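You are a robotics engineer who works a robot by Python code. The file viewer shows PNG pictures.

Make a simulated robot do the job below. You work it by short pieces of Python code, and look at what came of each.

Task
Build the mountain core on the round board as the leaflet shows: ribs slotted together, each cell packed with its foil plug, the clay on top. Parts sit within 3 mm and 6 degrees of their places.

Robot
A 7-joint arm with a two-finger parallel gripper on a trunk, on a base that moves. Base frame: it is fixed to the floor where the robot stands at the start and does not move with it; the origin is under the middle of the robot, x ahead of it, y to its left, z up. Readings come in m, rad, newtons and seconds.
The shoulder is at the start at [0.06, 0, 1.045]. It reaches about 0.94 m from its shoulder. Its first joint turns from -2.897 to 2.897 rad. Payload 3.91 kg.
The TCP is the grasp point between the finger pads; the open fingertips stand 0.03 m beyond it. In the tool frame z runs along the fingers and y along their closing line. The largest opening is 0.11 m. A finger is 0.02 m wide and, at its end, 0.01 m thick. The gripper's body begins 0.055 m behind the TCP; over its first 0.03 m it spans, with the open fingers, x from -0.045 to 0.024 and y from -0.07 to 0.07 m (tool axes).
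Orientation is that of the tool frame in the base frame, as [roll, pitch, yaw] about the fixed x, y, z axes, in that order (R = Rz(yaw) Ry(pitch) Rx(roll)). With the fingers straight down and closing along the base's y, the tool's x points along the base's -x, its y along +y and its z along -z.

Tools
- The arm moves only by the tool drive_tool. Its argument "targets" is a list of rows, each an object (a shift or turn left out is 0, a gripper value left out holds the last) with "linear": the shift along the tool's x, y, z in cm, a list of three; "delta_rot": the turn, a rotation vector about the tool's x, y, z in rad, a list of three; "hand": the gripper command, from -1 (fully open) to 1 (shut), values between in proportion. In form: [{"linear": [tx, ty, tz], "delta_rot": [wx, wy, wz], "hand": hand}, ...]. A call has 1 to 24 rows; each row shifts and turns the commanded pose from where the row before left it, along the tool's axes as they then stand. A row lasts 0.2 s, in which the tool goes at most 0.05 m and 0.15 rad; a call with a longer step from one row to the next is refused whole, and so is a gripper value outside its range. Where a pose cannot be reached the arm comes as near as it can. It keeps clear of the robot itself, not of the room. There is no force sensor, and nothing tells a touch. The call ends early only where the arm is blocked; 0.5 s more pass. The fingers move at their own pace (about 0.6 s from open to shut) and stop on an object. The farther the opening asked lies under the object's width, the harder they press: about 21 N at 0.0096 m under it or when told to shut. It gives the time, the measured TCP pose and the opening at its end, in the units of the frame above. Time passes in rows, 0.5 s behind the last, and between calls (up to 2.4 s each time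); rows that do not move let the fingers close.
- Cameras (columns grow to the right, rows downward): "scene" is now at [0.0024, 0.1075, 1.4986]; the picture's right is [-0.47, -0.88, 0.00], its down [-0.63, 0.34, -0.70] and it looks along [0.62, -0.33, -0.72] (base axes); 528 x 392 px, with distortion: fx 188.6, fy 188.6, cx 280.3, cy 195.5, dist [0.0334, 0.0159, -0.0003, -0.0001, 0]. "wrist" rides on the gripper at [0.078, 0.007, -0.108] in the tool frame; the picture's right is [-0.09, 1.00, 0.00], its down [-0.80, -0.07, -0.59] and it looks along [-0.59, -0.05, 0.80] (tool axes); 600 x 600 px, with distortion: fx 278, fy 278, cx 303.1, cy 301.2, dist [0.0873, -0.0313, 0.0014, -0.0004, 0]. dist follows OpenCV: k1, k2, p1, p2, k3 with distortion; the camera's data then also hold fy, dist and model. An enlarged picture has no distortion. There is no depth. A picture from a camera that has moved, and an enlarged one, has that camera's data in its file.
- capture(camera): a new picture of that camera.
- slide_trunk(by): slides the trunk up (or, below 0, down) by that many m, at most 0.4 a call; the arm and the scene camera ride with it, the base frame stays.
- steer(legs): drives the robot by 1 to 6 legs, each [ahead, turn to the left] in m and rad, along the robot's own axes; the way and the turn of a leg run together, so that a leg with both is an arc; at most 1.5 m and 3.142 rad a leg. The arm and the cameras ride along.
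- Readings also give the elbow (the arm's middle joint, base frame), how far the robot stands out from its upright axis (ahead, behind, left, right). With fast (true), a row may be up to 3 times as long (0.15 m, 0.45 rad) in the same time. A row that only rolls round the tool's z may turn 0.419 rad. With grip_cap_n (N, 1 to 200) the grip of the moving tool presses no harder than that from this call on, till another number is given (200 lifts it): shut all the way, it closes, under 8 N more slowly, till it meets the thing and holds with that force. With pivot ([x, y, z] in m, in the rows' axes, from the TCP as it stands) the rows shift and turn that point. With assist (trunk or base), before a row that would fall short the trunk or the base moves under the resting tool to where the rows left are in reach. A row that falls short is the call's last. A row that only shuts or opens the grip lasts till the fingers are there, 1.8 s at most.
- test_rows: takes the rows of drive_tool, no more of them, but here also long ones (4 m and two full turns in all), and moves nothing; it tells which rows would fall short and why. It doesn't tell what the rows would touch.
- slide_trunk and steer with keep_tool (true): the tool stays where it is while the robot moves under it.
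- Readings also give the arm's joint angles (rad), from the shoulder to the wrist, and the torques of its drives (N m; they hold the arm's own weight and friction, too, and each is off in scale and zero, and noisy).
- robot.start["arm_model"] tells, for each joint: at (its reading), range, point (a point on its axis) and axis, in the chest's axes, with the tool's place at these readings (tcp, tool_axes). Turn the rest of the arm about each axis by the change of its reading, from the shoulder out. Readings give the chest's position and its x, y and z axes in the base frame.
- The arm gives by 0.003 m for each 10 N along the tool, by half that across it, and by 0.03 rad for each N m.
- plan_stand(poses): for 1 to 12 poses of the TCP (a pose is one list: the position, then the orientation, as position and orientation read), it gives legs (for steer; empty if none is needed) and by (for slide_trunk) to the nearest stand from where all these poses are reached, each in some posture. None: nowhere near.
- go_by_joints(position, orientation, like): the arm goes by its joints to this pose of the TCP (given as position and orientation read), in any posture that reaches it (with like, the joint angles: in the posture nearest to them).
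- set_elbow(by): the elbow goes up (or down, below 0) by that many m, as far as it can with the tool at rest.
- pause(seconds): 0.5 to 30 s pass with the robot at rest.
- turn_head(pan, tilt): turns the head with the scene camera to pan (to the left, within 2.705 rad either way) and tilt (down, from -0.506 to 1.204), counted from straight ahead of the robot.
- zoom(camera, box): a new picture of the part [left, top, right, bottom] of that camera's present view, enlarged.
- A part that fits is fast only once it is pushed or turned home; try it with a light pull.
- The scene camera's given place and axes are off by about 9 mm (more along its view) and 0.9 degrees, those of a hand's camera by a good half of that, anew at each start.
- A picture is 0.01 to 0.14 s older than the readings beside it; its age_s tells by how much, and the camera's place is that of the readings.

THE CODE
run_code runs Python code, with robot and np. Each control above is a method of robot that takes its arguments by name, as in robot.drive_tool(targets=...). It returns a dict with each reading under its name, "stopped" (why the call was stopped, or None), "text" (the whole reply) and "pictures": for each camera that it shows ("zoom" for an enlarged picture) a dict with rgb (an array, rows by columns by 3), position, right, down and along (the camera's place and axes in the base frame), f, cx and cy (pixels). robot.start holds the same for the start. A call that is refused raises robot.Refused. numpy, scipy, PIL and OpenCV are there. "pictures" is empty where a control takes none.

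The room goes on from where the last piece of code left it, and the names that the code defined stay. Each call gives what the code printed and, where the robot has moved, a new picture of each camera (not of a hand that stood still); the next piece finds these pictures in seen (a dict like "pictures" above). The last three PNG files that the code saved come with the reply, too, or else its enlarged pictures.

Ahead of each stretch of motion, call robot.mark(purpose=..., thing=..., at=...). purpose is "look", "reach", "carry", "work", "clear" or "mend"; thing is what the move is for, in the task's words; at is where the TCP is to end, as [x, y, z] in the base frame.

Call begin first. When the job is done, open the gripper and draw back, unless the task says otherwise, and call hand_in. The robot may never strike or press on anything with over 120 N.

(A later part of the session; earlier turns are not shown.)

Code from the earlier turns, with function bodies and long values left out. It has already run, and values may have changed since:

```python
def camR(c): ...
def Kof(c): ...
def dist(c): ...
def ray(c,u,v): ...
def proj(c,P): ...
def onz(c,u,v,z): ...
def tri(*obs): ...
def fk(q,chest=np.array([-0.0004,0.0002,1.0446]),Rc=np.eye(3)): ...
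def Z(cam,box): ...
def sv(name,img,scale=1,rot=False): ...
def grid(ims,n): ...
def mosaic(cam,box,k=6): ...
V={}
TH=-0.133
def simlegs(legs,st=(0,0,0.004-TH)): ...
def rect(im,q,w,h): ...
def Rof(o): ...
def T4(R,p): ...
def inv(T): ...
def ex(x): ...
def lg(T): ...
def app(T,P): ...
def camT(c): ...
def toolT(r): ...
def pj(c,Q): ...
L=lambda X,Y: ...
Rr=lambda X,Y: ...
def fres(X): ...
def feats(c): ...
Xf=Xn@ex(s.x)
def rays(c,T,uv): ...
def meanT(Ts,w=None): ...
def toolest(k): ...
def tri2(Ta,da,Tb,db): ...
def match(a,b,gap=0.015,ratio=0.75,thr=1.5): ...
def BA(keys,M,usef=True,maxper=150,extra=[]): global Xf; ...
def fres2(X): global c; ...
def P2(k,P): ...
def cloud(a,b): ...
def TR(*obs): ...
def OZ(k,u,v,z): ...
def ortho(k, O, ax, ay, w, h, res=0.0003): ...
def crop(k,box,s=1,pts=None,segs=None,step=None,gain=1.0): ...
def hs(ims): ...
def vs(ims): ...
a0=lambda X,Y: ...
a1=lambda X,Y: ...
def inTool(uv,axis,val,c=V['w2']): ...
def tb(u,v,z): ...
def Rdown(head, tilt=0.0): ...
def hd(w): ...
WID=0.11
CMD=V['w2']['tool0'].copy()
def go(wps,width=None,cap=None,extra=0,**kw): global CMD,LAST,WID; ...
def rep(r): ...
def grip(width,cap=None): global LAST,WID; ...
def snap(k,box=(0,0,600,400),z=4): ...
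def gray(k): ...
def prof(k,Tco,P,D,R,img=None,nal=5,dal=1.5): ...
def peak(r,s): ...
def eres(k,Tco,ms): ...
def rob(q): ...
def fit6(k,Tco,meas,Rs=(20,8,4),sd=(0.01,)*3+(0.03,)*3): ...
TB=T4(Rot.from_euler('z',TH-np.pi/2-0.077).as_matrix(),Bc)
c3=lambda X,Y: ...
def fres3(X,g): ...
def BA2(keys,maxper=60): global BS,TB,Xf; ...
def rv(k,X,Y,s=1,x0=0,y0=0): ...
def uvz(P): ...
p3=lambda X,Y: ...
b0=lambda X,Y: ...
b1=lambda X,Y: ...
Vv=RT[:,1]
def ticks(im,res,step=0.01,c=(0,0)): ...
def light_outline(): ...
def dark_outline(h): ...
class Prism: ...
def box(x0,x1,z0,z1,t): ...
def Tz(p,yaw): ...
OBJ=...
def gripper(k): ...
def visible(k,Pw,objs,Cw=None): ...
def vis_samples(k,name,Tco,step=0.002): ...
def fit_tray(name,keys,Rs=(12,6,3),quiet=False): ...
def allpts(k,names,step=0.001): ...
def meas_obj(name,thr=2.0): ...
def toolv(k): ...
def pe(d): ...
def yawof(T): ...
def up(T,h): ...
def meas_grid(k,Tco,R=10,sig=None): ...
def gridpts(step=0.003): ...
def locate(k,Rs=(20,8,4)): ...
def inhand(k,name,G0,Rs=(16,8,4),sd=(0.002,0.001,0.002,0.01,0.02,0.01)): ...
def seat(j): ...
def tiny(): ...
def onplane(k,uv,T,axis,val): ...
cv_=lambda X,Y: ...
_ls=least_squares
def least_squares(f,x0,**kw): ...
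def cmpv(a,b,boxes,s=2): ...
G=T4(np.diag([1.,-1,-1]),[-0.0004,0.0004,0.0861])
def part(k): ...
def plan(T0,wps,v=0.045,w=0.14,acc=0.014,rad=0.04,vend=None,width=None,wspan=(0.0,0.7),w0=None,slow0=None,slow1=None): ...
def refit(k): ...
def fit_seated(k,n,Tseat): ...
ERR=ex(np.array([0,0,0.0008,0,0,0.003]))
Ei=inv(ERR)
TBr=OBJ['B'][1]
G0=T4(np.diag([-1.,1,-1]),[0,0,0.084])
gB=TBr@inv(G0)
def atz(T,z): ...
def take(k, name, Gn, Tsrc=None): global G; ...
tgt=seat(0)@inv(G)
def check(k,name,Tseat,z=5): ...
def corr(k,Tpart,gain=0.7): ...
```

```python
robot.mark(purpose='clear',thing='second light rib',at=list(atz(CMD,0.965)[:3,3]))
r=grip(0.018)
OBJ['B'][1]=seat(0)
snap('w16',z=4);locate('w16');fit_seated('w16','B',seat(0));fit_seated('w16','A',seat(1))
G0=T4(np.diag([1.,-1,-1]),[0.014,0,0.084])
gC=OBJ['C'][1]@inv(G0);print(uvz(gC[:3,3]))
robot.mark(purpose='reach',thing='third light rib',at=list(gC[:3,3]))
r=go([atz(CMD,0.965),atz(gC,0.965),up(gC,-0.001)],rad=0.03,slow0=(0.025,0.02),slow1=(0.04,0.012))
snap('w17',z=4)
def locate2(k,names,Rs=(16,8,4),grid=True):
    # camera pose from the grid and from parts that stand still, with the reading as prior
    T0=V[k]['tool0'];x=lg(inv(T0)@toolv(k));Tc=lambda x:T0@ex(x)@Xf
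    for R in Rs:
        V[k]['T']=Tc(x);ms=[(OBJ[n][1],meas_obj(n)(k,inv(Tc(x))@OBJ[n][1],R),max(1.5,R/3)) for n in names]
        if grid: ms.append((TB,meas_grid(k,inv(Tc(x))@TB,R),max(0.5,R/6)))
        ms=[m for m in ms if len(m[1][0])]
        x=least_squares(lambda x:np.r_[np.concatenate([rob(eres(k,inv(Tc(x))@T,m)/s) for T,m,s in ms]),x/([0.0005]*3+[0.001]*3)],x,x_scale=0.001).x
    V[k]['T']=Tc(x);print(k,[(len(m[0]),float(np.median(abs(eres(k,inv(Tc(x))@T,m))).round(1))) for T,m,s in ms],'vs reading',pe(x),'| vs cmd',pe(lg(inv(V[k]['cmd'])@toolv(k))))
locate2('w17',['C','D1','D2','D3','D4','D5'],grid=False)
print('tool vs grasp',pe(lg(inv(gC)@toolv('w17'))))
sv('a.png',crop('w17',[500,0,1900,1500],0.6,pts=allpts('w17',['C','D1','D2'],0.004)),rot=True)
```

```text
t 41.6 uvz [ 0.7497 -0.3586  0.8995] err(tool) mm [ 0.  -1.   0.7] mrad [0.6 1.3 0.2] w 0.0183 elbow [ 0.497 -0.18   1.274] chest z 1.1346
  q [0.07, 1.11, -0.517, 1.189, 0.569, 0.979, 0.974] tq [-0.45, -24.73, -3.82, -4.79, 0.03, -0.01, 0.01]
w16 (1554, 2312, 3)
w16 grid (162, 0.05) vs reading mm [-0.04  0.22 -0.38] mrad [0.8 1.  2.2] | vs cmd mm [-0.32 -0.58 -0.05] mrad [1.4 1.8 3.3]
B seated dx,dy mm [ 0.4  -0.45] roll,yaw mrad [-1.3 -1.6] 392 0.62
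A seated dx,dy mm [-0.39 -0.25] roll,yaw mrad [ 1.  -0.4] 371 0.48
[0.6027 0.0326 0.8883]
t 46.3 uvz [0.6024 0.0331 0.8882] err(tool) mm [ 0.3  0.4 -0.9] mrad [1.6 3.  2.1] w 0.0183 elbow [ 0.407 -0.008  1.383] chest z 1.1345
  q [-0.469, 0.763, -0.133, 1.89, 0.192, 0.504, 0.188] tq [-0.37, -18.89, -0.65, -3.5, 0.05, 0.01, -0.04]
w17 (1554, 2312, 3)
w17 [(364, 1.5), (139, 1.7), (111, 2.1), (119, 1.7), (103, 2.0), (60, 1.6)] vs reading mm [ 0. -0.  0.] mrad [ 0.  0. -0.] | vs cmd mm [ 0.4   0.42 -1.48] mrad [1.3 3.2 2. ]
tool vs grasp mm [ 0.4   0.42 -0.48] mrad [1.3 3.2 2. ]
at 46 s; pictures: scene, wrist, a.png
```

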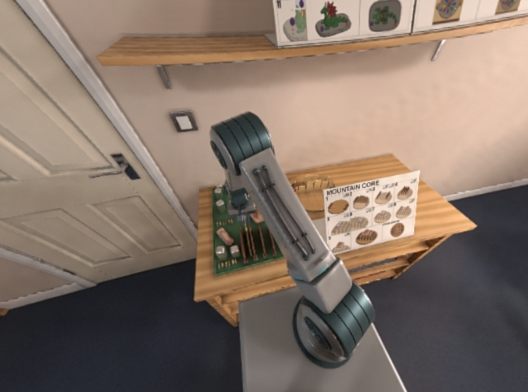

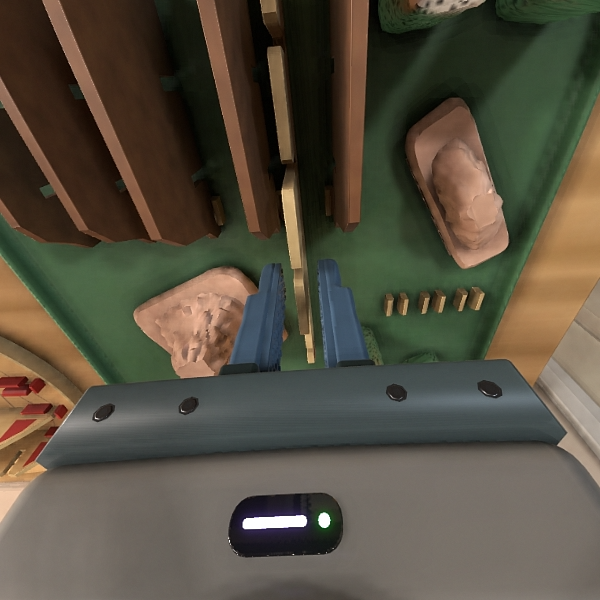

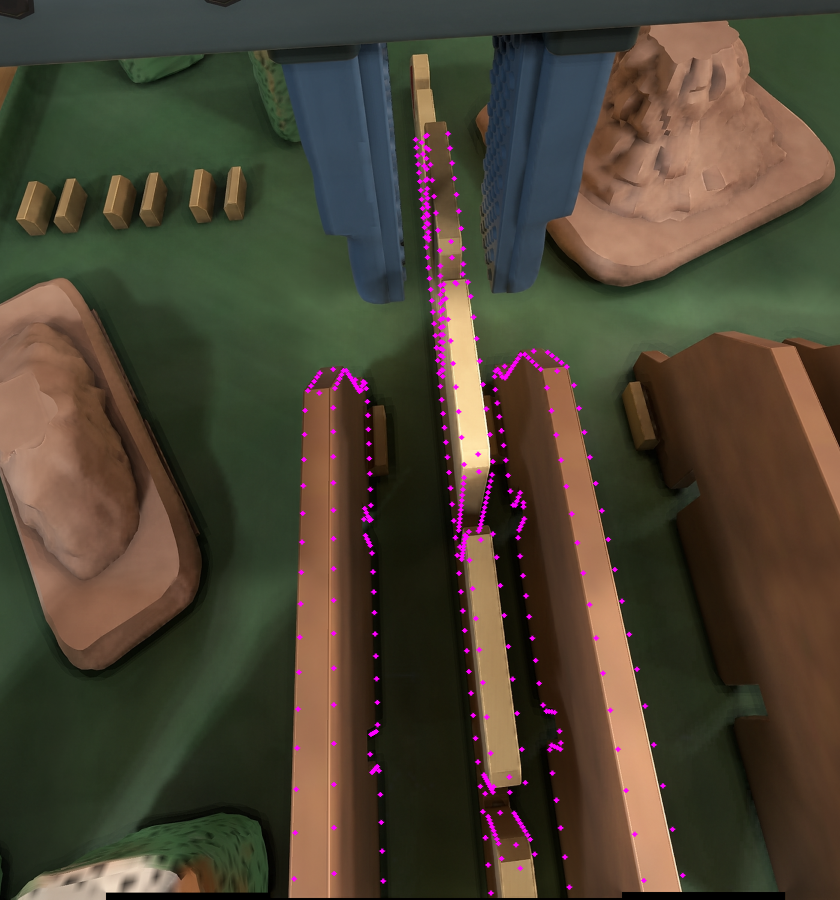

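```python
def least_squares(f,x0,**kw):
    x0=np.array(x0,float)
    if len(x0)==20+6*((len(x0)-20)//6) and len(x0)>30: return _ls(lambda x:np.r_[f(x),x[16]/0.0002],x0,**kw)
    s=_ls(lambda d:f(x0+d),np.zeros(len(x0)),**kw);s.x=s.x+x0;return s
locate2('w17',['C','D1','D2','D3','D4','D5'],grid=False)
print('tool vs grasp',pe(lg(inv(gC)@toolv('w17'))))
r=grip(0.0)
snap('w18',z=4);locate2('w18',['D1','D2','D3','D4','D5'],grid=False);take('w18','C',G0)
tgt=seat(-1)@inv(G)
robot.mark(purpose='carry',thing='third light rib',at=list(tgt[:3,3]))
r=go([up(CMD,0.11),up(tgt,0.10),up(tgt,0.017)],rad=0.018,slow0=(0.03,0.02),slow1=(0.03,0.015),extra=1)
d=check('w19','C',seat(-1))
sv('a.png',crop('w19',[700,0,2300,1900],0.4,pts=allpts('w19',['C','B','A'],0.004)),rot=True)
```

```text
w17 [(413, 0.4), (192, 0.9), (199, 0.4), (208, 0.7), (119, 0.9), (76, 1.1)] vs reading mm [ 0.59 -0.27  0.25] mrad [-0.1  2.  -2.5] | vs cmd mm [ 0.99  0.16 -1.23] mrad [ 1.2  5.2 -0.5]
tool vs grasp mm [ 0.99  0.16 -0.23] mrad [ 1.2  5.2 -0.5]
t 46.8 uvz [0.6025 0.0332 0.8878] err(tool) mm [ 0.2  0.5 -0.5] mrad [1.6 3.  2.1] w 0.0041 elbow [ 0.407 -0.008  1.383] chest z 1.1345
  q [-0.469, 0.764, -0.133, 1.89, 0.194, 0.503, 0.188] tq [-0.34, -19.62, -0.64, -3.28, 0.05, 0.07, -0.02]
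w18 (1554, 2312, 3)
w18 [(192, 0.7), (198, 0.5), (208, 0.6), (118, 0.9), (75, 0.8)] vs reading mm [ 0.51 -0.29  0.25] mrad [-0.4  2.5 -2. ] | vs cmd mm [ 0.82  0.24 -0.84] mrad [ 1.   5.6 -0. ]
G origin [12.71  0.3  83.91] pitch 5.6
t 51.3 uvz [ 0.7092 -0.3429  0.9167] err(tool) mm [ 0.5  0.6 -0.7] mrad [-1.6 -1.6  3.6] w 0.0041 elbow [ 0.438 -0.268  1.335] chest z 1.1348
  q [0.422, 0.92, 0.138, 1.421, -0.161, 0.813, -1.735] tq [-0.3, -22.77, 1.49, -5.8, -0.02, -0.04, -0.03]
w19 (1942, 2890, 3)
w19 grid (63, 0.07) vs reading mm [0.19 0.03 0.81] mrad [ 0.3 -0.6  0.1] | vs cmd mm [ 0.58  0.91 -0.19] mrad [-1.5 -1.6  3.2]
part vs seat mm [ 0.44 -1.07 17.17] mrad [-1.5  1.6 -3.2]
   image fit vs G (298, 0.44) mm [ 0.01  0.12 -0.02] mrad [-0.5 -2.  -1.1]
at 51 s; pictures: scene, wrist, a.png
```

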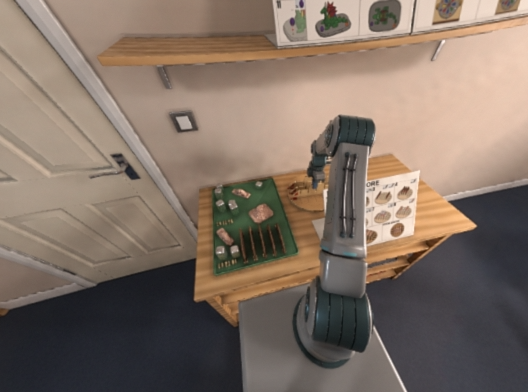

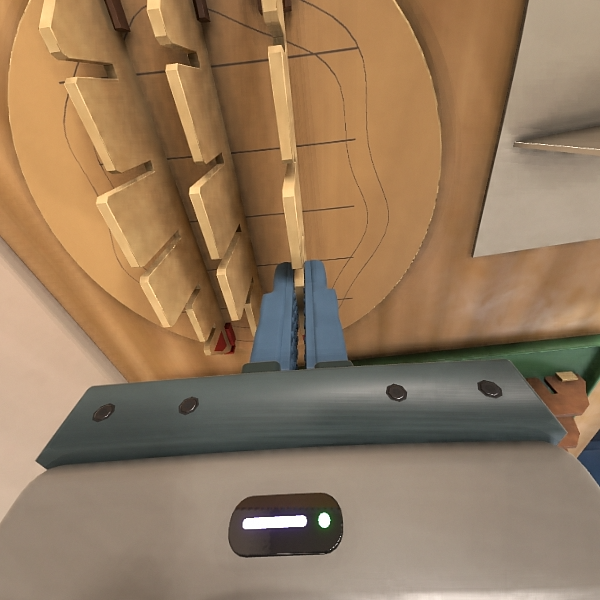

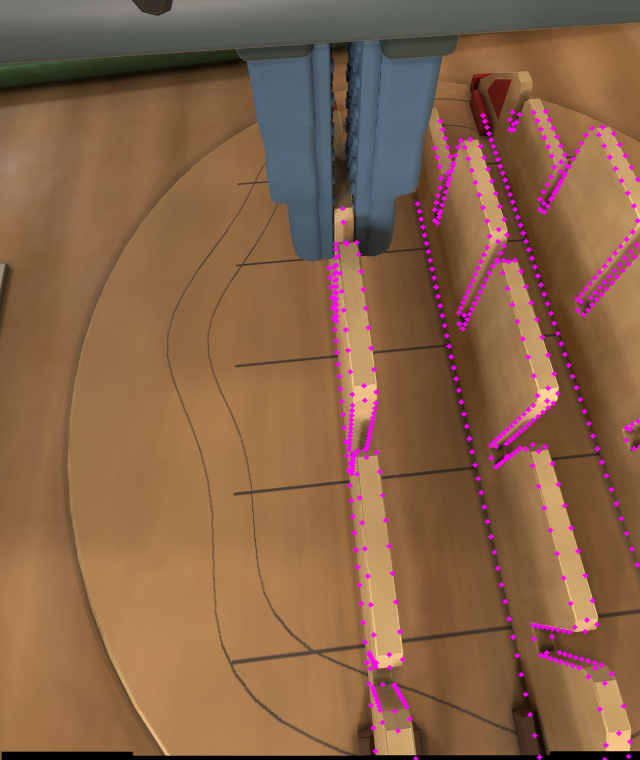

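```python
SEATED=['A','B']
def check(k,name,Tseat,z=4,new=True,fit=True):
    if new: snap(k,z=z)
    OBJ[name][1]=part(k);locate2(k,SEATED);OBJ[name][1]=part(k)
    d=lg(inv(Tseat)@part(k));print('part vs seat',pe(d))
    if fit:
        Tco,ms,q=fit6(k,inv(Xf)@G,meas_obj(name),Rs=(12,6,4),sd=(0.0005,0.0005,0.0005,0.003,0.003,0.003));print('   image fit vs G',q,pe(lg(inv(G)@Xf@Tco)))
    return d
d=check('w19','C',seat(-1),new=False)
assert abs(d[0])<0.002 and abs(d[1])<0.002
r=go([corr('w19',up(seat(-1),0.011)),corr('w19',up(seat(-1),-0.0012))],v=0.005,acc=0.004,rad=0.002,extra=1)
d=check('w20','C',seat(-1));tiny()
```

```text
w19 [(517, 0.9), (445, 0.8), (62, 0.6)] vs reading mm [0.27 0.21 0.07] mrad [-2.1  0.7 -0.2] | vs cmd mm [ 0.66  1.09 -0.93] mrad [-3.9 -0.4  2.9]
part vs seat mm [ 0.62 -1.45 17.93] mrad [-3.9  0.4 -3. ]
   image fit vs G (298, 0.44) mm [ 0.01  0.12 -0.02] mrad [-0.5 -2.  -1.1]
t 52.7 uvz [ 0.7103 -0.341   0.898 ] err(tool) mm [-1.   0.5 -0.2] mrad [-6.4  4.1  6.6] w 0.0042 elbow [ 0.445 -0.265  1.324] chest z 1.1347
  q [0.414, 0.951, 0.131, 1.414, -0.168, 0.787, -1.724] tq [-1.37, -21.23, 1.5, -4.33, 0.17, -0.18, 0.05]
w20 (1554, 2312, 3)
w20 [(479, 0.8), (419, 0.8), (58, 0.3)] vs reading mm [ 0.33  0.29 -0.4 ] mrad [-1.2  1.2 -1.1] | vs cmd mm [-0.11  0.54 -1.17] mrad [-7.2  5.6  5.4]
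part vs seat mm [-0.09 -0.2   0.05] mrad [-4.4 -5.9 -3.3]
   image fit vs G (298, 0.32) mm [-0.22  0.09  0.15] mrad [-1.6  3.2  0.7]
at 53 s; pictures: scene, wrist, a.png
```

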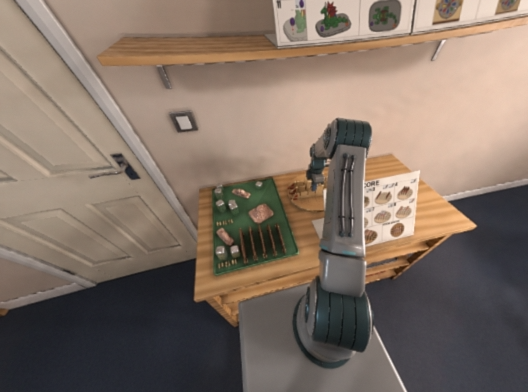

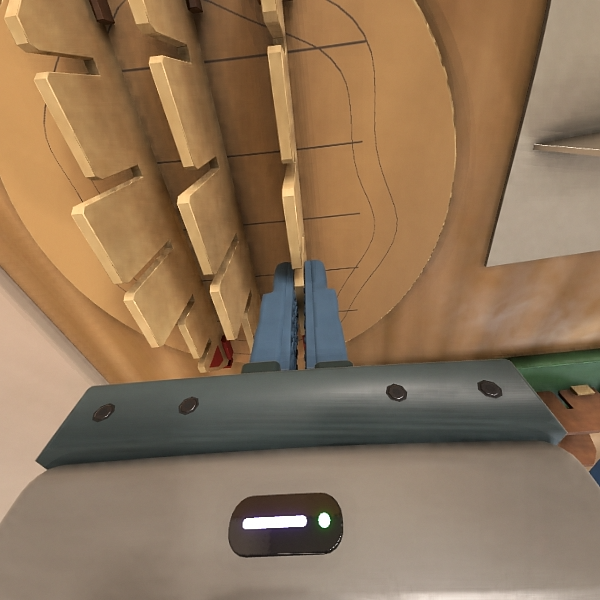

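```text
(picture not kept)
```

```python
from scipy.spatial import cKDTree
LBL=np.array([0.3380,-0.3335,0.798]);LTL=np.array([0.4855,-0.3520,1.066]);LD=-Vv*0.425
LP=np.array([LBL+(LTL-LBL)*a+LD*b for a in np.linspace(0,1,40) for b in np.linspace(0,1,60)])
SH=np.array([tb(u_,v_,1.42) for u_ in np.linspace(0.775,0.95,8) for v_ in np.linspace(-1,0.27,80)])
LT=cKDTree(LP);SHT=cKDTree(SH)
def bpts(x,y,z,n=6): return np.array([[a,b,c_] for a in np.linspace(*x,n) for b in np.linspace(*y,2*n) for c_ in np.linspace(*z,n)])
HP=np.vstack([bpts((-0.05,0.04),(-0.085,0.085),(-0.14,-0.05)),bpts((0.04,0.115),(-0.045,0.06),(-0.15,-0.085)),bpts((-0.01,0.01),(-0.03,0.03),(-0.05,0.03)),np.array([[0.065*np.cos(a),0.065*np.sin(a),z] for a in np.linspace(0,6.28,16) for z in np.linspace(-0.28,-0.13,6)])])
def clearance(wps,extra=None,**kw):
    rows,path=plan(CMD,wps,**kw);P=HP if extra is None else np.vstack([HP,extra])
    print('rows',len(rows),'leaflet clearance',round(min(LT.query(app(T,P))[0].min() for T in path),3),'shelf',round(min(SHT.query(app(T,P))[0].min() for T in path),3))
    return rows
robot.mark(purpose='clear',thing='third light rib',at=list(atz(CMD,0.965)[:3,3]))
r=grip(0.018)
OBJ['C'][1]=seat(-1)
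snap('w21',z=4);locate2('w21',SEATED);fit_seated('w21','C',seat(-1));SEATED=['A','B','C']
def dG(h,off=-0.021,gd=0.019): return T4(np.diag([-1.,1,-1]),[off,0,h/1000-gd+0.030])
def dseat(i): return TB@Tz([i*0.042,0,0],np.pi/2)
G0=dG(46);gD=OBJ['D5'][1]@inv(G0);print(uvz(gD[:3,3]))
wps=[atz(CMD,0.965),T4(Rdown(TH+0.6),tb(0.66,-0.20,0.965)),atz(gD,0.955),up(gD,-0.001)]
kw=dict(rad=[0.03,0.06,0.03],slow0=(0.025,0.02),slow1=(0.04,0.015))
clearance(wps,**kw)
sv('a.png',crop('w21',[0,0,1700,1500],0.5,pts=allpts('w21',['C','B','A'],0.004)),rot=True)
```

```text
t 53.2 uvz [ 0.7105 -0.341   0.8959] err(tool) mm [-1.   0.3  1.9] mrad [-4.3  0.1  2.6] w 0.0184 elbow [ 0.446 -0.268  1.326] chest z 1.1347
  q [0.419, 0.953, 0.136, 1.419, -0.166, 0.782, -1.731] tq [-1.01, -23.47, 1.28, -4.56, -0.04, 0.05, -0.03]
w21 (1554, 2312, 3)
w21 [(453, 0.8), (363, 1.0), (59, 0.2)] vs reading mm [ 0.84  0.3  -1.13] mrad [-0.2 -0.6  0.8] | vs cmd mm [-0.39  1.17  0.58] mrad [-4.3 -1.2  4. ]
C seated dx,dy mm [-0.44 -0.08] roll,yaw mrad [-1.9 -3. ] 412 0.4
[ 0.4909 -0.1084  0.8612]
rows 20 leaflet clearance 0.021 shelf 0.175
at 53 s; pictures: scene, wrist, a.png
```

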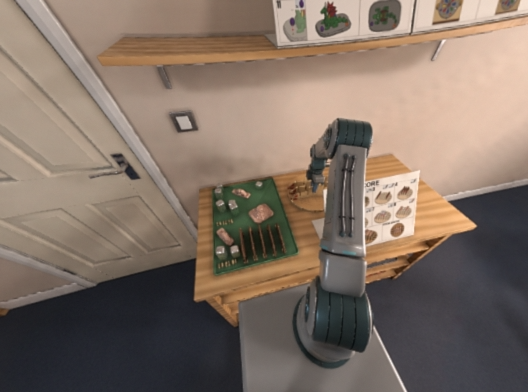

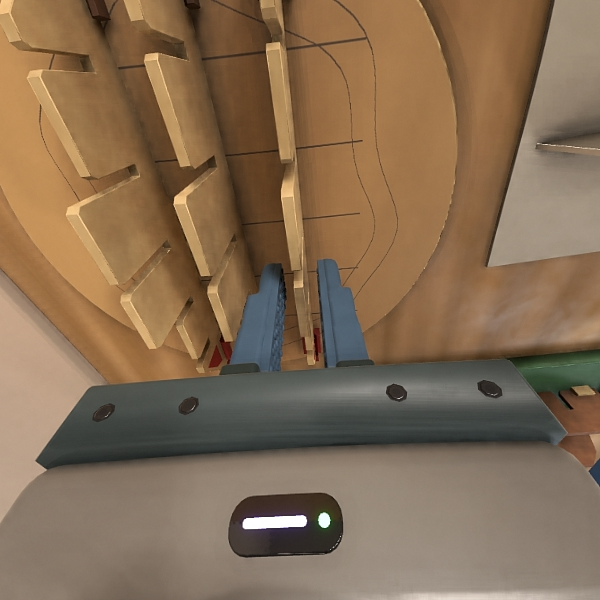

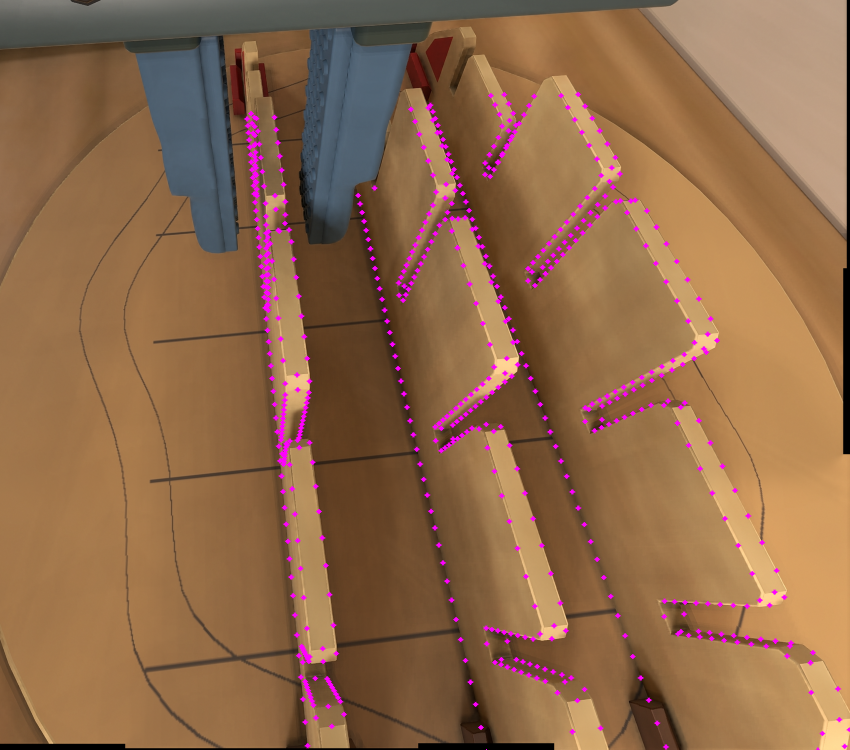

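```python
wps=[atz(CMD,0.965),T4(Rdown(TH+0.65),tb(0.68,-0.15,0.965)),atz(gD,0.955),up(gD,-0.001)]
clearance(wps,**kw)
robot.mark(purpose='reach',thing='low dark rib',at=list(gD[:3,3]))
r=go(wps,**kw)
TRAY=['D1','D2','D3','D4','D5']
snap('w22',z=4);locate2('w22',TRAY,grid=False)
print('tool vs grasp',pe(lg(inv(gD)@toolv('w22'))))
sv('a.png',crop('w22',[700,0,2300,1500],0.5,pts=allpts('w22',TRAY,0.004)),rot=True)
```

```text
rows 20 leaflet clearance 0.051 shelf 0.175
t 57.6 uvz [ 0.4896 -0.1106  0.8622] err(tool) mm [ 1.3 -2.1 -2. ] mrad [-1.6  2.  -2.2] w 0.0184 elbow [ 0.408 -0.105  1.411] chest z 1.1345
  q [-0.138, 0.667, -0.061, 2.349, 0.3, 0.133, -0.225] tq [0.16, -15.53, 0.27, -0.77, 0.05, -0.05, -0.08]
w22 (1554, 2312, 3)
w22 [(48, 0.7), (191, 0.9), (186, 0.5), (172, 0.6)] vs reading mm [ 0.11 -0.16  0.16] mrad [ 2.7 -1.1  0.4] | vs cmd mm [ 1.53 -2.12 -2.17] mrad [ 1.4  0.2 -1.6]
tool vs grasp mm [ 1.53 -2.12 -1.17] mrad [ 1.4  0.2 -1.6]
at 58 s; pictures: scene, wrist, a.png
```

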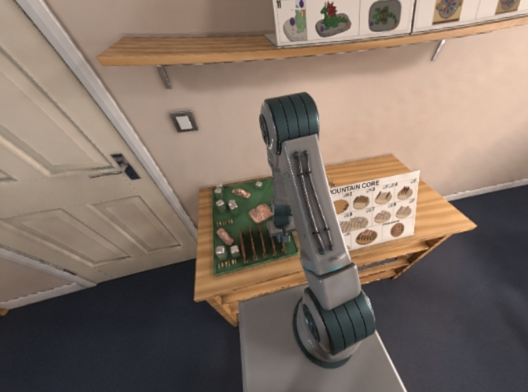

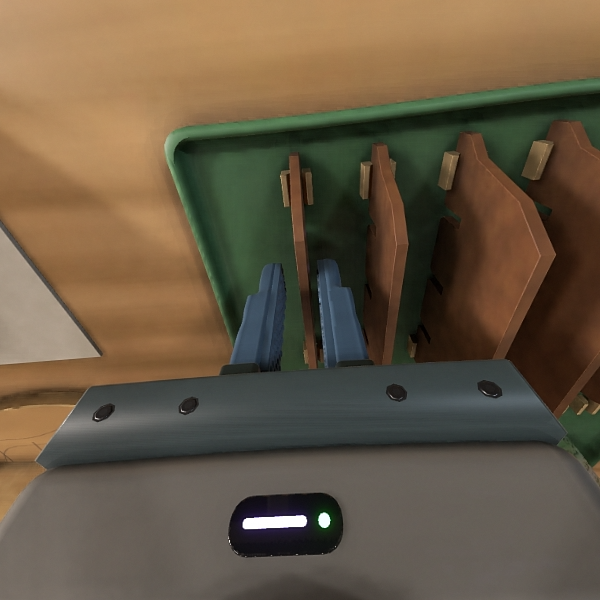

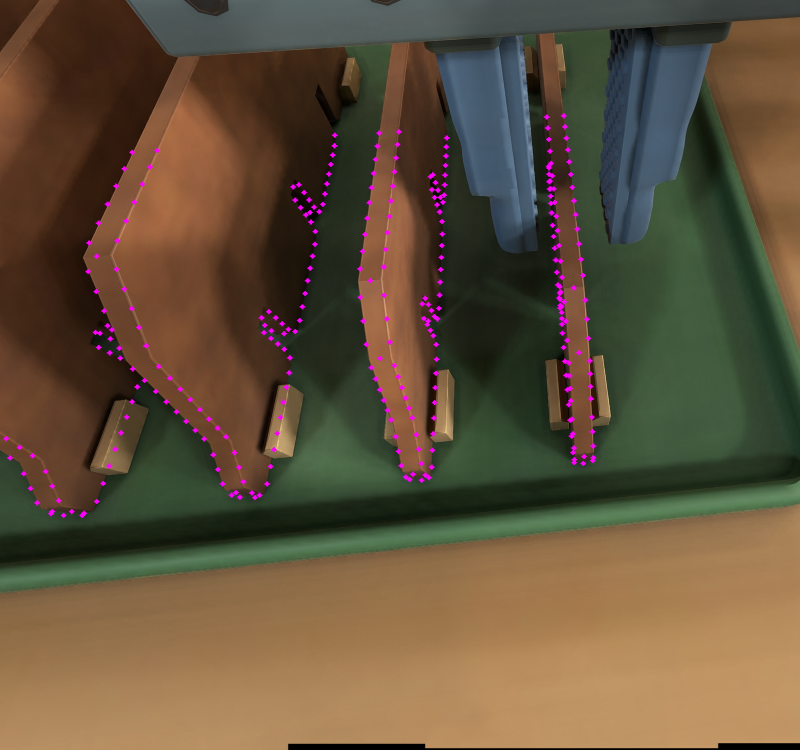

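```python
def close_centred(k,gT,cap=None,gain=0.8):
    global CMD,WID,LAST
    e=lg(inv(gT)@toolv(k));dy=-e[1]*gain if abs(e[1])>0.001 else 0.
    rows=([dict(linear=[0,float(dy*100),0])] if dy else [])+[dict(hand=1.0)]
    a=dict(targets=rows)
    if cap: a['grip_cap_n']=cap
    r=robot.drive_tool(**a);CMD=CMD@ex(np.array([0,dy,0,0,0,0]));WID=0.;LAST=r;rep(r)
close_centred('w22',gD)
TRAY.remove('D5')
snap('w23',z=4);locate2('w23',TRAY,grid=False);take('w23','D5',G0);OBJ['D5'][1]=part('w23')
print(pe(lg(inv(gD)@toolv('w23'))))
def ribpts(): return app(G,bpts((-0.081,0.081),(0,0),(0,0.076),5))
tgt=dseat(-2)@inv(G)
wps=[up(CMD,0.10),T4(Rdown(TH-0.04),tb(0.68,-0.17,tgt[2,3]+0.10)),up(tgt,0.10),up(tgt,0.053)]
kw=dict(rad=[0.025,0.06,0.02],slow0=(0.015,0.015),slow1=(0.02,0.015))
clearance(wps,ribpts(),**kw)
robot.mark(purpose='carry',thing='low dark rib',at=list(tgt[:3,3]))
r=go(wps,extra=1,**kw)
d=check('w24','D5',dseat(-2))
sv('a.png',crop('w24',[300,0,2000,1500],0.5,pts=allpts('w24',['D5']+SEATED,0.004)),rot=True)
```

```text
t 58.3 uvz [ 0.4895 -0.1083  0.8619] err(tool) mm [ 1.4 -1.6 -1.7] mrad [-3.6  2.  -2.2] w 0.0042 elbow [ 0.408 -0.1    1.408] chest z 1.1345
  q [-0.143, 0.667, -0.063, 2.347, 0.302, 0.133, -0.22] tq [-0.7, -15.47, -0.24, -1.06, 0.01, 0.03, -0.07]
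w23 (1554, 2312, 3)
w23 [(57, 0.9), (185, 0.7), (182, 0.5)] vs reading mm [-0.19 -0.09 -0.33] mrad [ 2.9 -1.1 -0.5] | vs cmd mm [ 1.1  -1.97 -2.37] mrad [ 0.1  0.1 -1.7]
G origin [-22.11   0.3   58.37] pitch -0.1
mm [ 1.1  -0.28 -1.37] mrad [ 0.1  0.1 -1.7]
rows 15 leaflet clearance 0.065 shelf 0.166
t 61.7 uvz [ 0.7336 -0.2747  0.9287] err(tool) mm [ 1.3 -1.2 -2.1] mrad [-1.6 -0.1 -3. ] w 0.0042 elbow [ 0.465 -0.172  1.334] chest z 1.1348
  q [0.07, 0.918, -0.239, 1.4, 0.253, 0.853, -0.328] tq [-0.29, -22.8, -0.77, -4.74, 0.07, -0.05, -0.06]
w24 (1554, 2312, 3)
w24 [(251, 0.5), (542, 0.5), (552, 0.5), (47, 0.4)] vs reading mm [-0.6   0.26 -0.52] mrad [0.2 1.3 0.1] | vs cmd mm [ 0.2  -1.02 -2.99] mrad [-0.7  1.  -2.9]
part vs seat mm [-0.26 -0.91 55.97] mrad [0.7 1.  2.9]
   image fit vs G (112, 0.87) mm [ 0.82  0.13 -0.08] mrad [6.9 0.4 3.8]
at 62 s; pictures: scene, wrist, a.png
```

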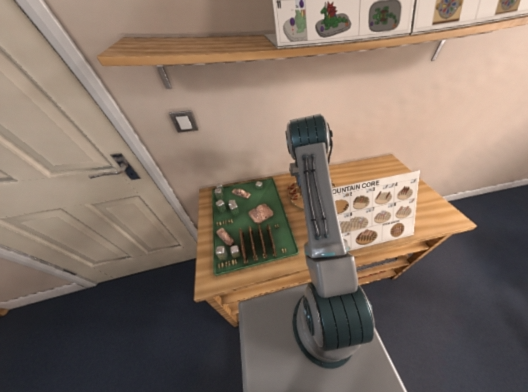

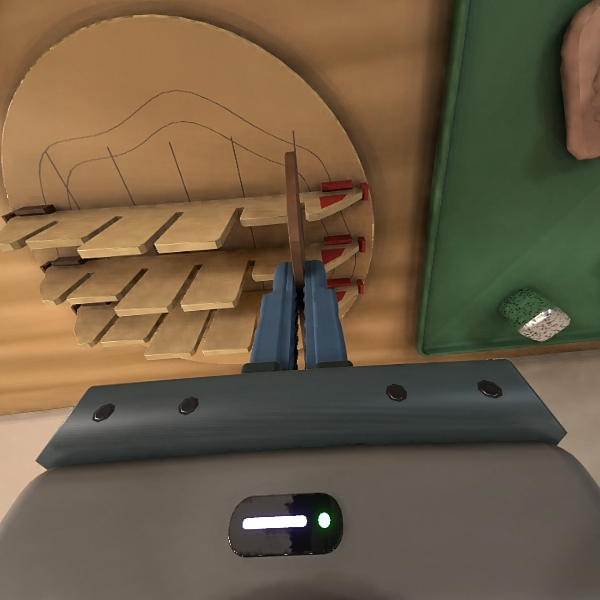

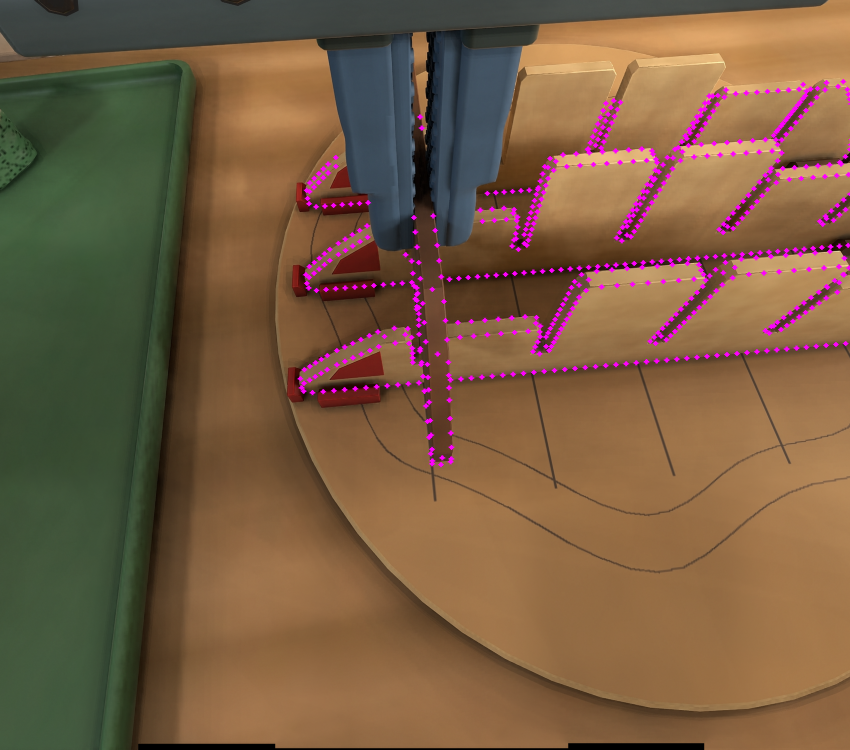

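```python
r=go([corr('w24',up(dseat(-2),0.040)),corr('w24',up(dseat(-2),0.015))],v=0.012,acc=0.006,rad=0.005,slow1=(0.012,0.005),extra=1)
d=check('w25','D5',dseat(-2))
bxd=[[1000,450,1300,1150]]
sv('a.png',hs([cmpv('w23','w25',bxd,1),cmpv('w24','w25',bxd,1)]),rot=True)
```

```text
t 63.3 uvz [ 0.7353 -0.2726  0.8894] err(tool) mm [-0.1  0.4 -0.8] mrad [ 0.1 -0.4  2.9] w 0.0042 elbow [ 0.476 -0.172  1.316] chest z 1.1348
  q [0.077, 0.983, -0.223, 1.398, 0.265, 0.789, -0.325] tq [-0.21, -23.03, -1.05, -5.14, 0.04, 0.12, 0.06]
w25 (1554, 2312, 3)
w25 [(24, 1.0), (289, 1.0), (207, 0.8), (37, 0.1)] vs reading mm [ 0.78 -0.03 -0.29] mrad [0.  2.7 0.8] | vs cmd mm [ 1.06  0.28 -0.64] mrad [-0.   2.1  4.1]
part vs seat mm [-1.    0.83 15.61] mrad [-0.4  1.4 -6.1]
   image fit vs G (100, 0.33) mm [ 0.9  -0.1  -0.75] mrad [ 5.6 -2.7  1.9]
at 63 s; pictures: scene, wrist, a.png
```

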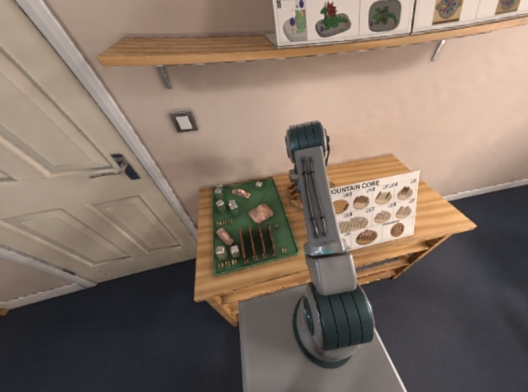

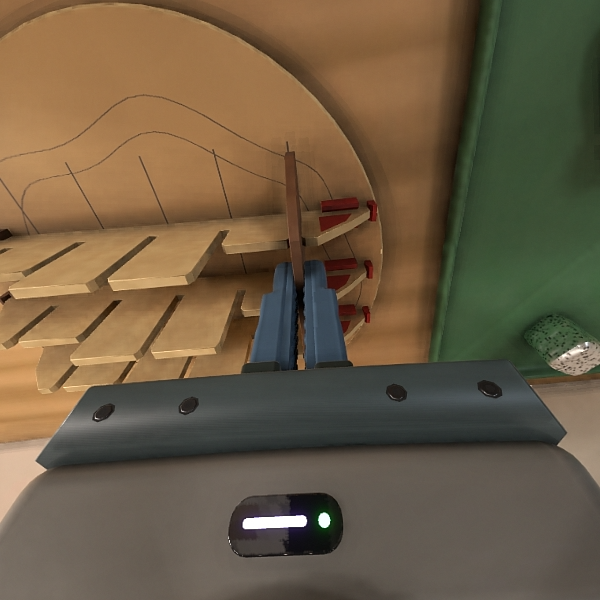

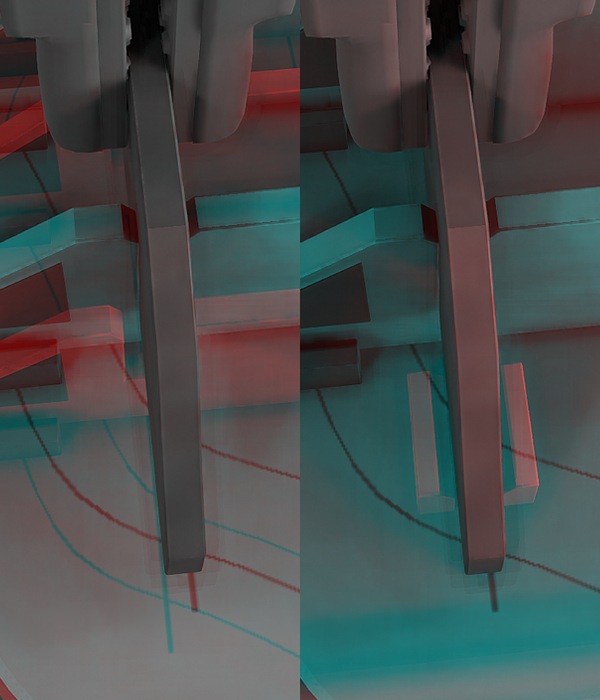

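```python
robot.mark(purpose='work',thing='low dark rib',at=list(tgt[:3,3]))
r=go([CMD@ex(np.array([0,-0.0004,0.0165,0,0,-0.002]))],v=0.006,acc=0.005,extra=1)
d=check('w26','D5',dseat(-2),fit=False)
assert abs(d[2])<0.001
robot.mark(purpose='clear',thing='low dark rib',at=list(atz(CMD,0.96)[:3,3]))
r=grip(0.018)
snap('w27',z=4);OBJ['D5'][1]=dseat(-2);locate2('w27',SEATED);fit_seated('w27','D5',dseat(-2))
sv('a.png',crop('w27',[300,300,1700,1500],0.6,pts=allpts('w27',['D5']+SEATED,0.004)),rot=True)
```

```text
t 64.5 uvz [ 0.7336 -0.2724  0.8749] err(tool) mm [ 1.7  0.8 -2.8] mrad [-1.  -3.4  4.9] w 0.0042 elbow [ 0.485 -0.175  1.306] chest z 1.1349
  q [0.08, 1.009, -0.216, 1.396, 0.269, 0.759, -0.328] tq [-0.32, -21.25, -1.12, -3.47, -0.01, 0.68, 0.0]
w26 (1554, 2312, 3)
w26 [(11, 0.9), (129, 2.6), (417, 0.7), (37, 0.2)] vs reading mm [-1.26 -0.22  1.32] mrad [-0.2  6.7  4.1] | vs cmd mm [ 0.26  0.61 -1.31] mrad [-0.5  2.5  8.7]
part vs seat mm [-0.21  0.72 -0.23] mrad [ 0.1  1.8 -8.7]
t 65.1 uvz [ 0.734  -0.2736  0.8721] err(tool) mm [ 1.2 -0.3 -0. ] mrad [-3.1  4.6  5.9] w 0.0179 elbow [ 0.483 -0.172  1.3  ] chest z 1.1348
  q [0.08, 1.014, -0.216, 1.391, 0.267, 0.77, -0.326] tq [-0.15, -22.71, -1.38, -5.22, 0.03, 0.12, 0.08]
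w27 (1554, 2312, 3)
w27 [(6, 0.7), (139, 2.6), (416, 0.6), (35, 0.2)] vs reading mm [-0.05  0.65  0.12] mrad [0.2 3.6 3. ] | vs cmd mm [ 1.25  0.74 -0.14] mrad [-2.3  8.   8.8]
D5 seated dx,dy mm [0.46 0.58] roll,yaw mrad [ 5.4 -7. ] 141 0.51
at 65 s; pictures: scene, wrist, a.png
```

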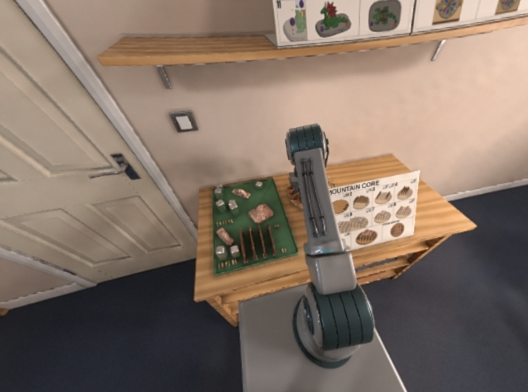

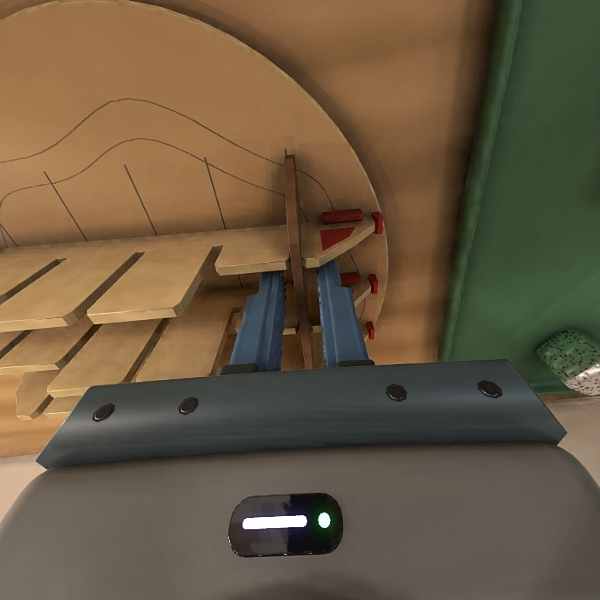

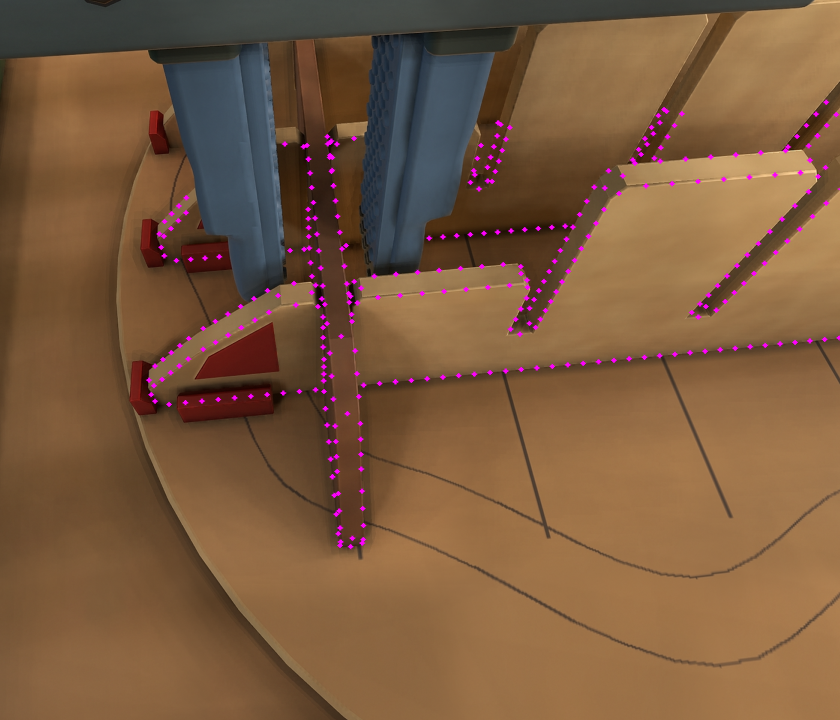

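```python
BODY=box(-0.05,0.0255,-0.12,-0.053,0.16)
SEATED.append('D5')
def reach_dark(n,h,k,label):
    global G0,gD
    G0=dG(h);gD=OBJ[n][1]@inv(G0)
    wps=[atz(CMD,0.96),T4(Rdown(TH-0.04),tb(0.68,-0.17,0.96)),atz(gD,0.955),up(gD,-0.001)]
    kw=dict(rad=[0.025,0.06,0.03],slow0=(0.025,0.02),slow1=(0.04,0.015))
    clearance(wps,**kw)
    robot.mark(purpose='reach',thing=label,at=list(gD[:3,3]))
    go(wps,**kw)
    snap(k,z=4);locate2(k,TRAY,grid=False);e=lg(inv(gD)@toolv(k));print('tool vs grasp',pe(e));return e
def carry_dark(n,i,k0,k1,k2,hover,label):
    global tgt
    close_centred(k0,gD);assert 0.003<LAST['width']<0.006
    TRAY.remove(n)
    snap(k1,z=4)
    if TRAY: locate2(k1,TRAY,grid=False)
    else: locate2(k1,[n],grid=False)
    take(k1,n,G0);OBJ[n][1]=part(k1)
    tgt=dseat(i)@inv(G)
    wps=[up(CMD,0.105),T4(Rdown(TH-0.04),tb(0.68,-0.17,tgt[2,3]+0.105)),up(tgt,0.105),up(tgt,hover)]
    kw=dict(rad=[0.025,0.06,0.012],slow0=(0.015,0.015),slow1=(0.015,0.012))
    clearance(wps,ribpts(),**kw)
    robot.mark(purpose='carry',thing=label,at=list(tgt[:3,3]))
    go(wps,extra=1,**kw)
    d=check(k2,n,dseat(i))
    sv('a.png',crop(k2,[300,0,2000,1500],0.5,pts=allpts(k2,[n]+SEATED,0.004)),rot=True);return d
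e=reach_dark('D4',58,'w28','middle-height dark rib')
assert abs(e[1])<0.004 and abs(e[0])<0.004
d=carry_dark('D4',2,'w28','w29','w30',0.064,'middle-height dark rib')
```

```text
rows 16 leaflet clearance 0.068 shelf 0.18
t 68.8 uvz [ 0.4894 -0.0679  0.8719] err(tool) mm [ 1.6 -1.3  0.5] mrad [-1.6  6.   3.2] w 0.0179 elbow [ 0.394 -0.069  1.417] chest z 1.1347
  q [-0.281, 0.642, -0.089, 2.335, 0.325, 0.178, -0.12] tq [-0.06, -15.11, 0.27, -1.15, 0.04, -0.07, -0.03]
w28 (1554, 2312, 3)
w28 [(88, 0.7), (249, 0.7), (207, 0.4), (240, 0.5)] vs reading mm [-0.35 -0.48 -0.53] mrad [ 1.1 -1.8  0.4] | vs cmd mm [ 1.65 -1.66 -0.16] mrad [-0.   3.7  3.5]
tool vs grasp mm [ 1.65 -1.66  0.84] mrad [-0.   3.7  3.5]
t 69.4 uvz [ 0.49   -0.0674  0.8727] err(tool) mm [ 1.1 -2.2 -0.3] mrad [-1.6  6.   2.2] w 0.004 elbow [ 0.393 -0.065  1.418] chest z 1.1347
  q [-0.291, 0.641, -0.094, 2.334, 0.325, 0.182, -0.115] tq [-0.52, -15.06, 0.28, -1.61, 0.07, -0.01, -0.02]
w29 (1554, 2312, 3)
w29 [(98, 0.9), (245, 0.6), (245, 0.5)] vs reading mm [-0.41  0.83 -0.33] mrad [ 1.8 -1.2 -0.8] | vs cmd mm [ 1.3  -1.16 -1.15] mrad [0.6 4.  1.7]
G origin [-22.58   0.3   69.06] pitch -4.0
rows 19 leaflet clearance 0.047 shelf 0.151
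t 73.7 uvz [ 0.7197 -0.4417  0.9479] err(tool) mm [ 1.7 -0.7  0.5] mrad [-2.6  3.  -4. ] w 0.004 elbow [ 0.458 -0.263  1.306] chest z 1.1345
  q [0.34, 1.007, -0.257, 1.148, 0.253, 1.023, -0.559] tq [-0.77, -24.67, -1.77, -5.58, 0.03, 0.02, -0.06]
w30 (1554, 2312, 3)
w30 [(397, 1.0), (498, 1.3), (555, 0.7), (210, 0.7), (43, 0.2)] vs reading mm [0.55 0.87 0.65] mrad [-0.9  0.1  1. ] | vs cmd mm [2.65 0.02 0.36] mrad [-3.3  3.  -3.6]
part vs seat mm [-2.87  0.33 63.58] mrad [3.3 3.  3.6]
   image fit vs G (123, 1.08) mm [0.4  0.31 0.  ] mrad [ 9.3 -1.7  2.3]
at 74 s; pictures: scene, wrist, a.png
```

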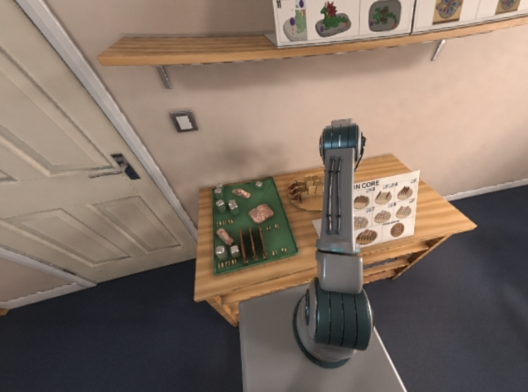

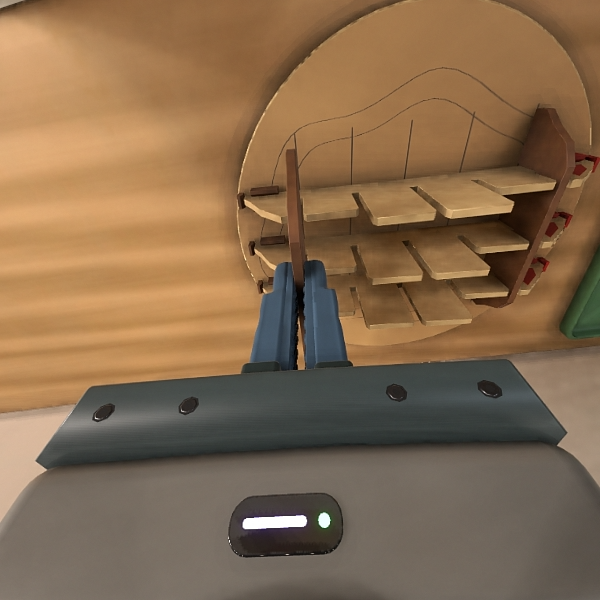

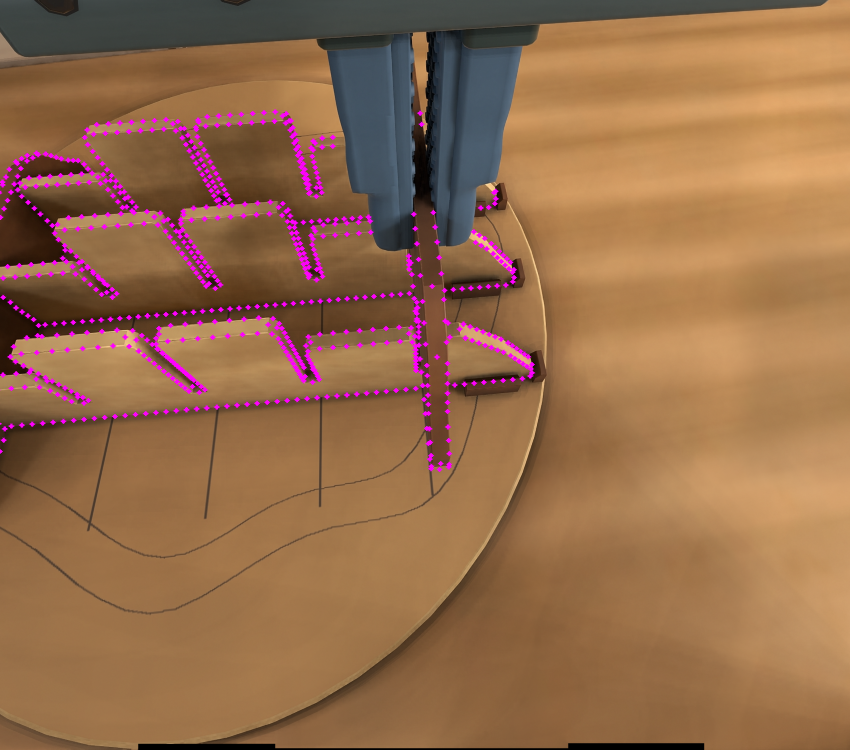

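```python
SEAT={'A':seat(1),'B':seat(0),'C':seat(-1),'D5':dseat(-2),'D4':dseat(2)}
for n in ['A','B','C','D5']: fit_seated('w30',n,SEAT[n])
d=check('w30','D4',dseat(2),new=False,fit=False)
r=go([corr('w30',up(dseat(2),0.050),0.6),corr('w30',up(dseat(2),0.025),0.6)],v=0.012,acc=0.006,rad=0.005,slow1=(0.012,0.006),extra=1)
d=check('w31','D4',dseat(2));tiny()
```

```text
A seated dx,dy mm [-0.04 -0.17] roll,yaw mrad [ 3.3 -1.1] 394 0.6
B seated dx,dy mm [-0.02 -0.06] roll,yaw mrad [ 2.3 -0.6] 506 0.55
C seated dx,dy mm [-0.33 -0.05] roll,yaw mrad [ 0.6 -1. ] 563 0.5
D5 seated dx,dy mm [-0.35  0.61] roll,yaw mrad [ 7.9 -4.2] 229 0.46
w30 [(394, 0.5), (511, 0.5), (564, 0.5), (230, 0.5), (45, 0.2)] vs reading mm [0.67 0.86 0.41] mrad [-0.3 -0.3  1.1] | vs cmd mm [2.78 0.01 0.12] mrad [-2.6  2.7 -3.5]
part vs seat mm [-2.96  0.27 63.83] mrad [2.6 2.7 3.5]
t 75.2 uvz [ 0.7227 -0.4405  0.9094] err(tool) mm [ 0.5  0.8 -0. ] mrad [-4.2  4.6  0.9] w 0.004 elbow [ 0.468 -0.268  1.283] chest z 1.1345
  q [0.346, 1.072, -0.246, 1.136, 0.262, 0.97, -0.552] tq [0.05, -25.44, -1.78, -5.24, -0.01, -0.08, -0.05]
w31 (1554, 2312, 3)
w31 [(229, 0.6), (415, 0.7), (500, 0.5), (143, 0.5), (37, 0.1)] vs reading mm [ 0.89 -0.17  0.3 ] mrad [-0.1  0.   0.6] | vs cmd mm [ 1.65  0.13 -0.15] mrad [-4.4  4.8  1.9]
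part vs seat mm [-0.2   0.23 25.08] mrad [ 2.8  3.2 -4.1]
   image fit vs G (124, 0.37) mm [ 0.91 -0.16 -0.86] mrad [ 3.8 -3.   0.2]
at 75 s; pictures: scene, wrist, a.png
```

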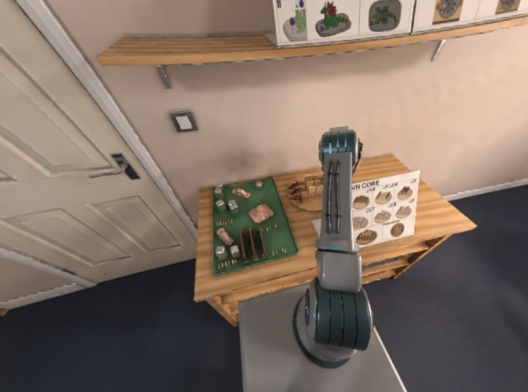

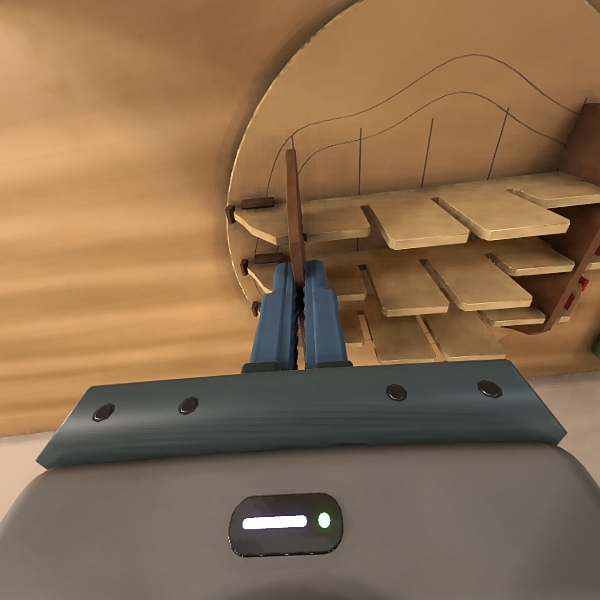

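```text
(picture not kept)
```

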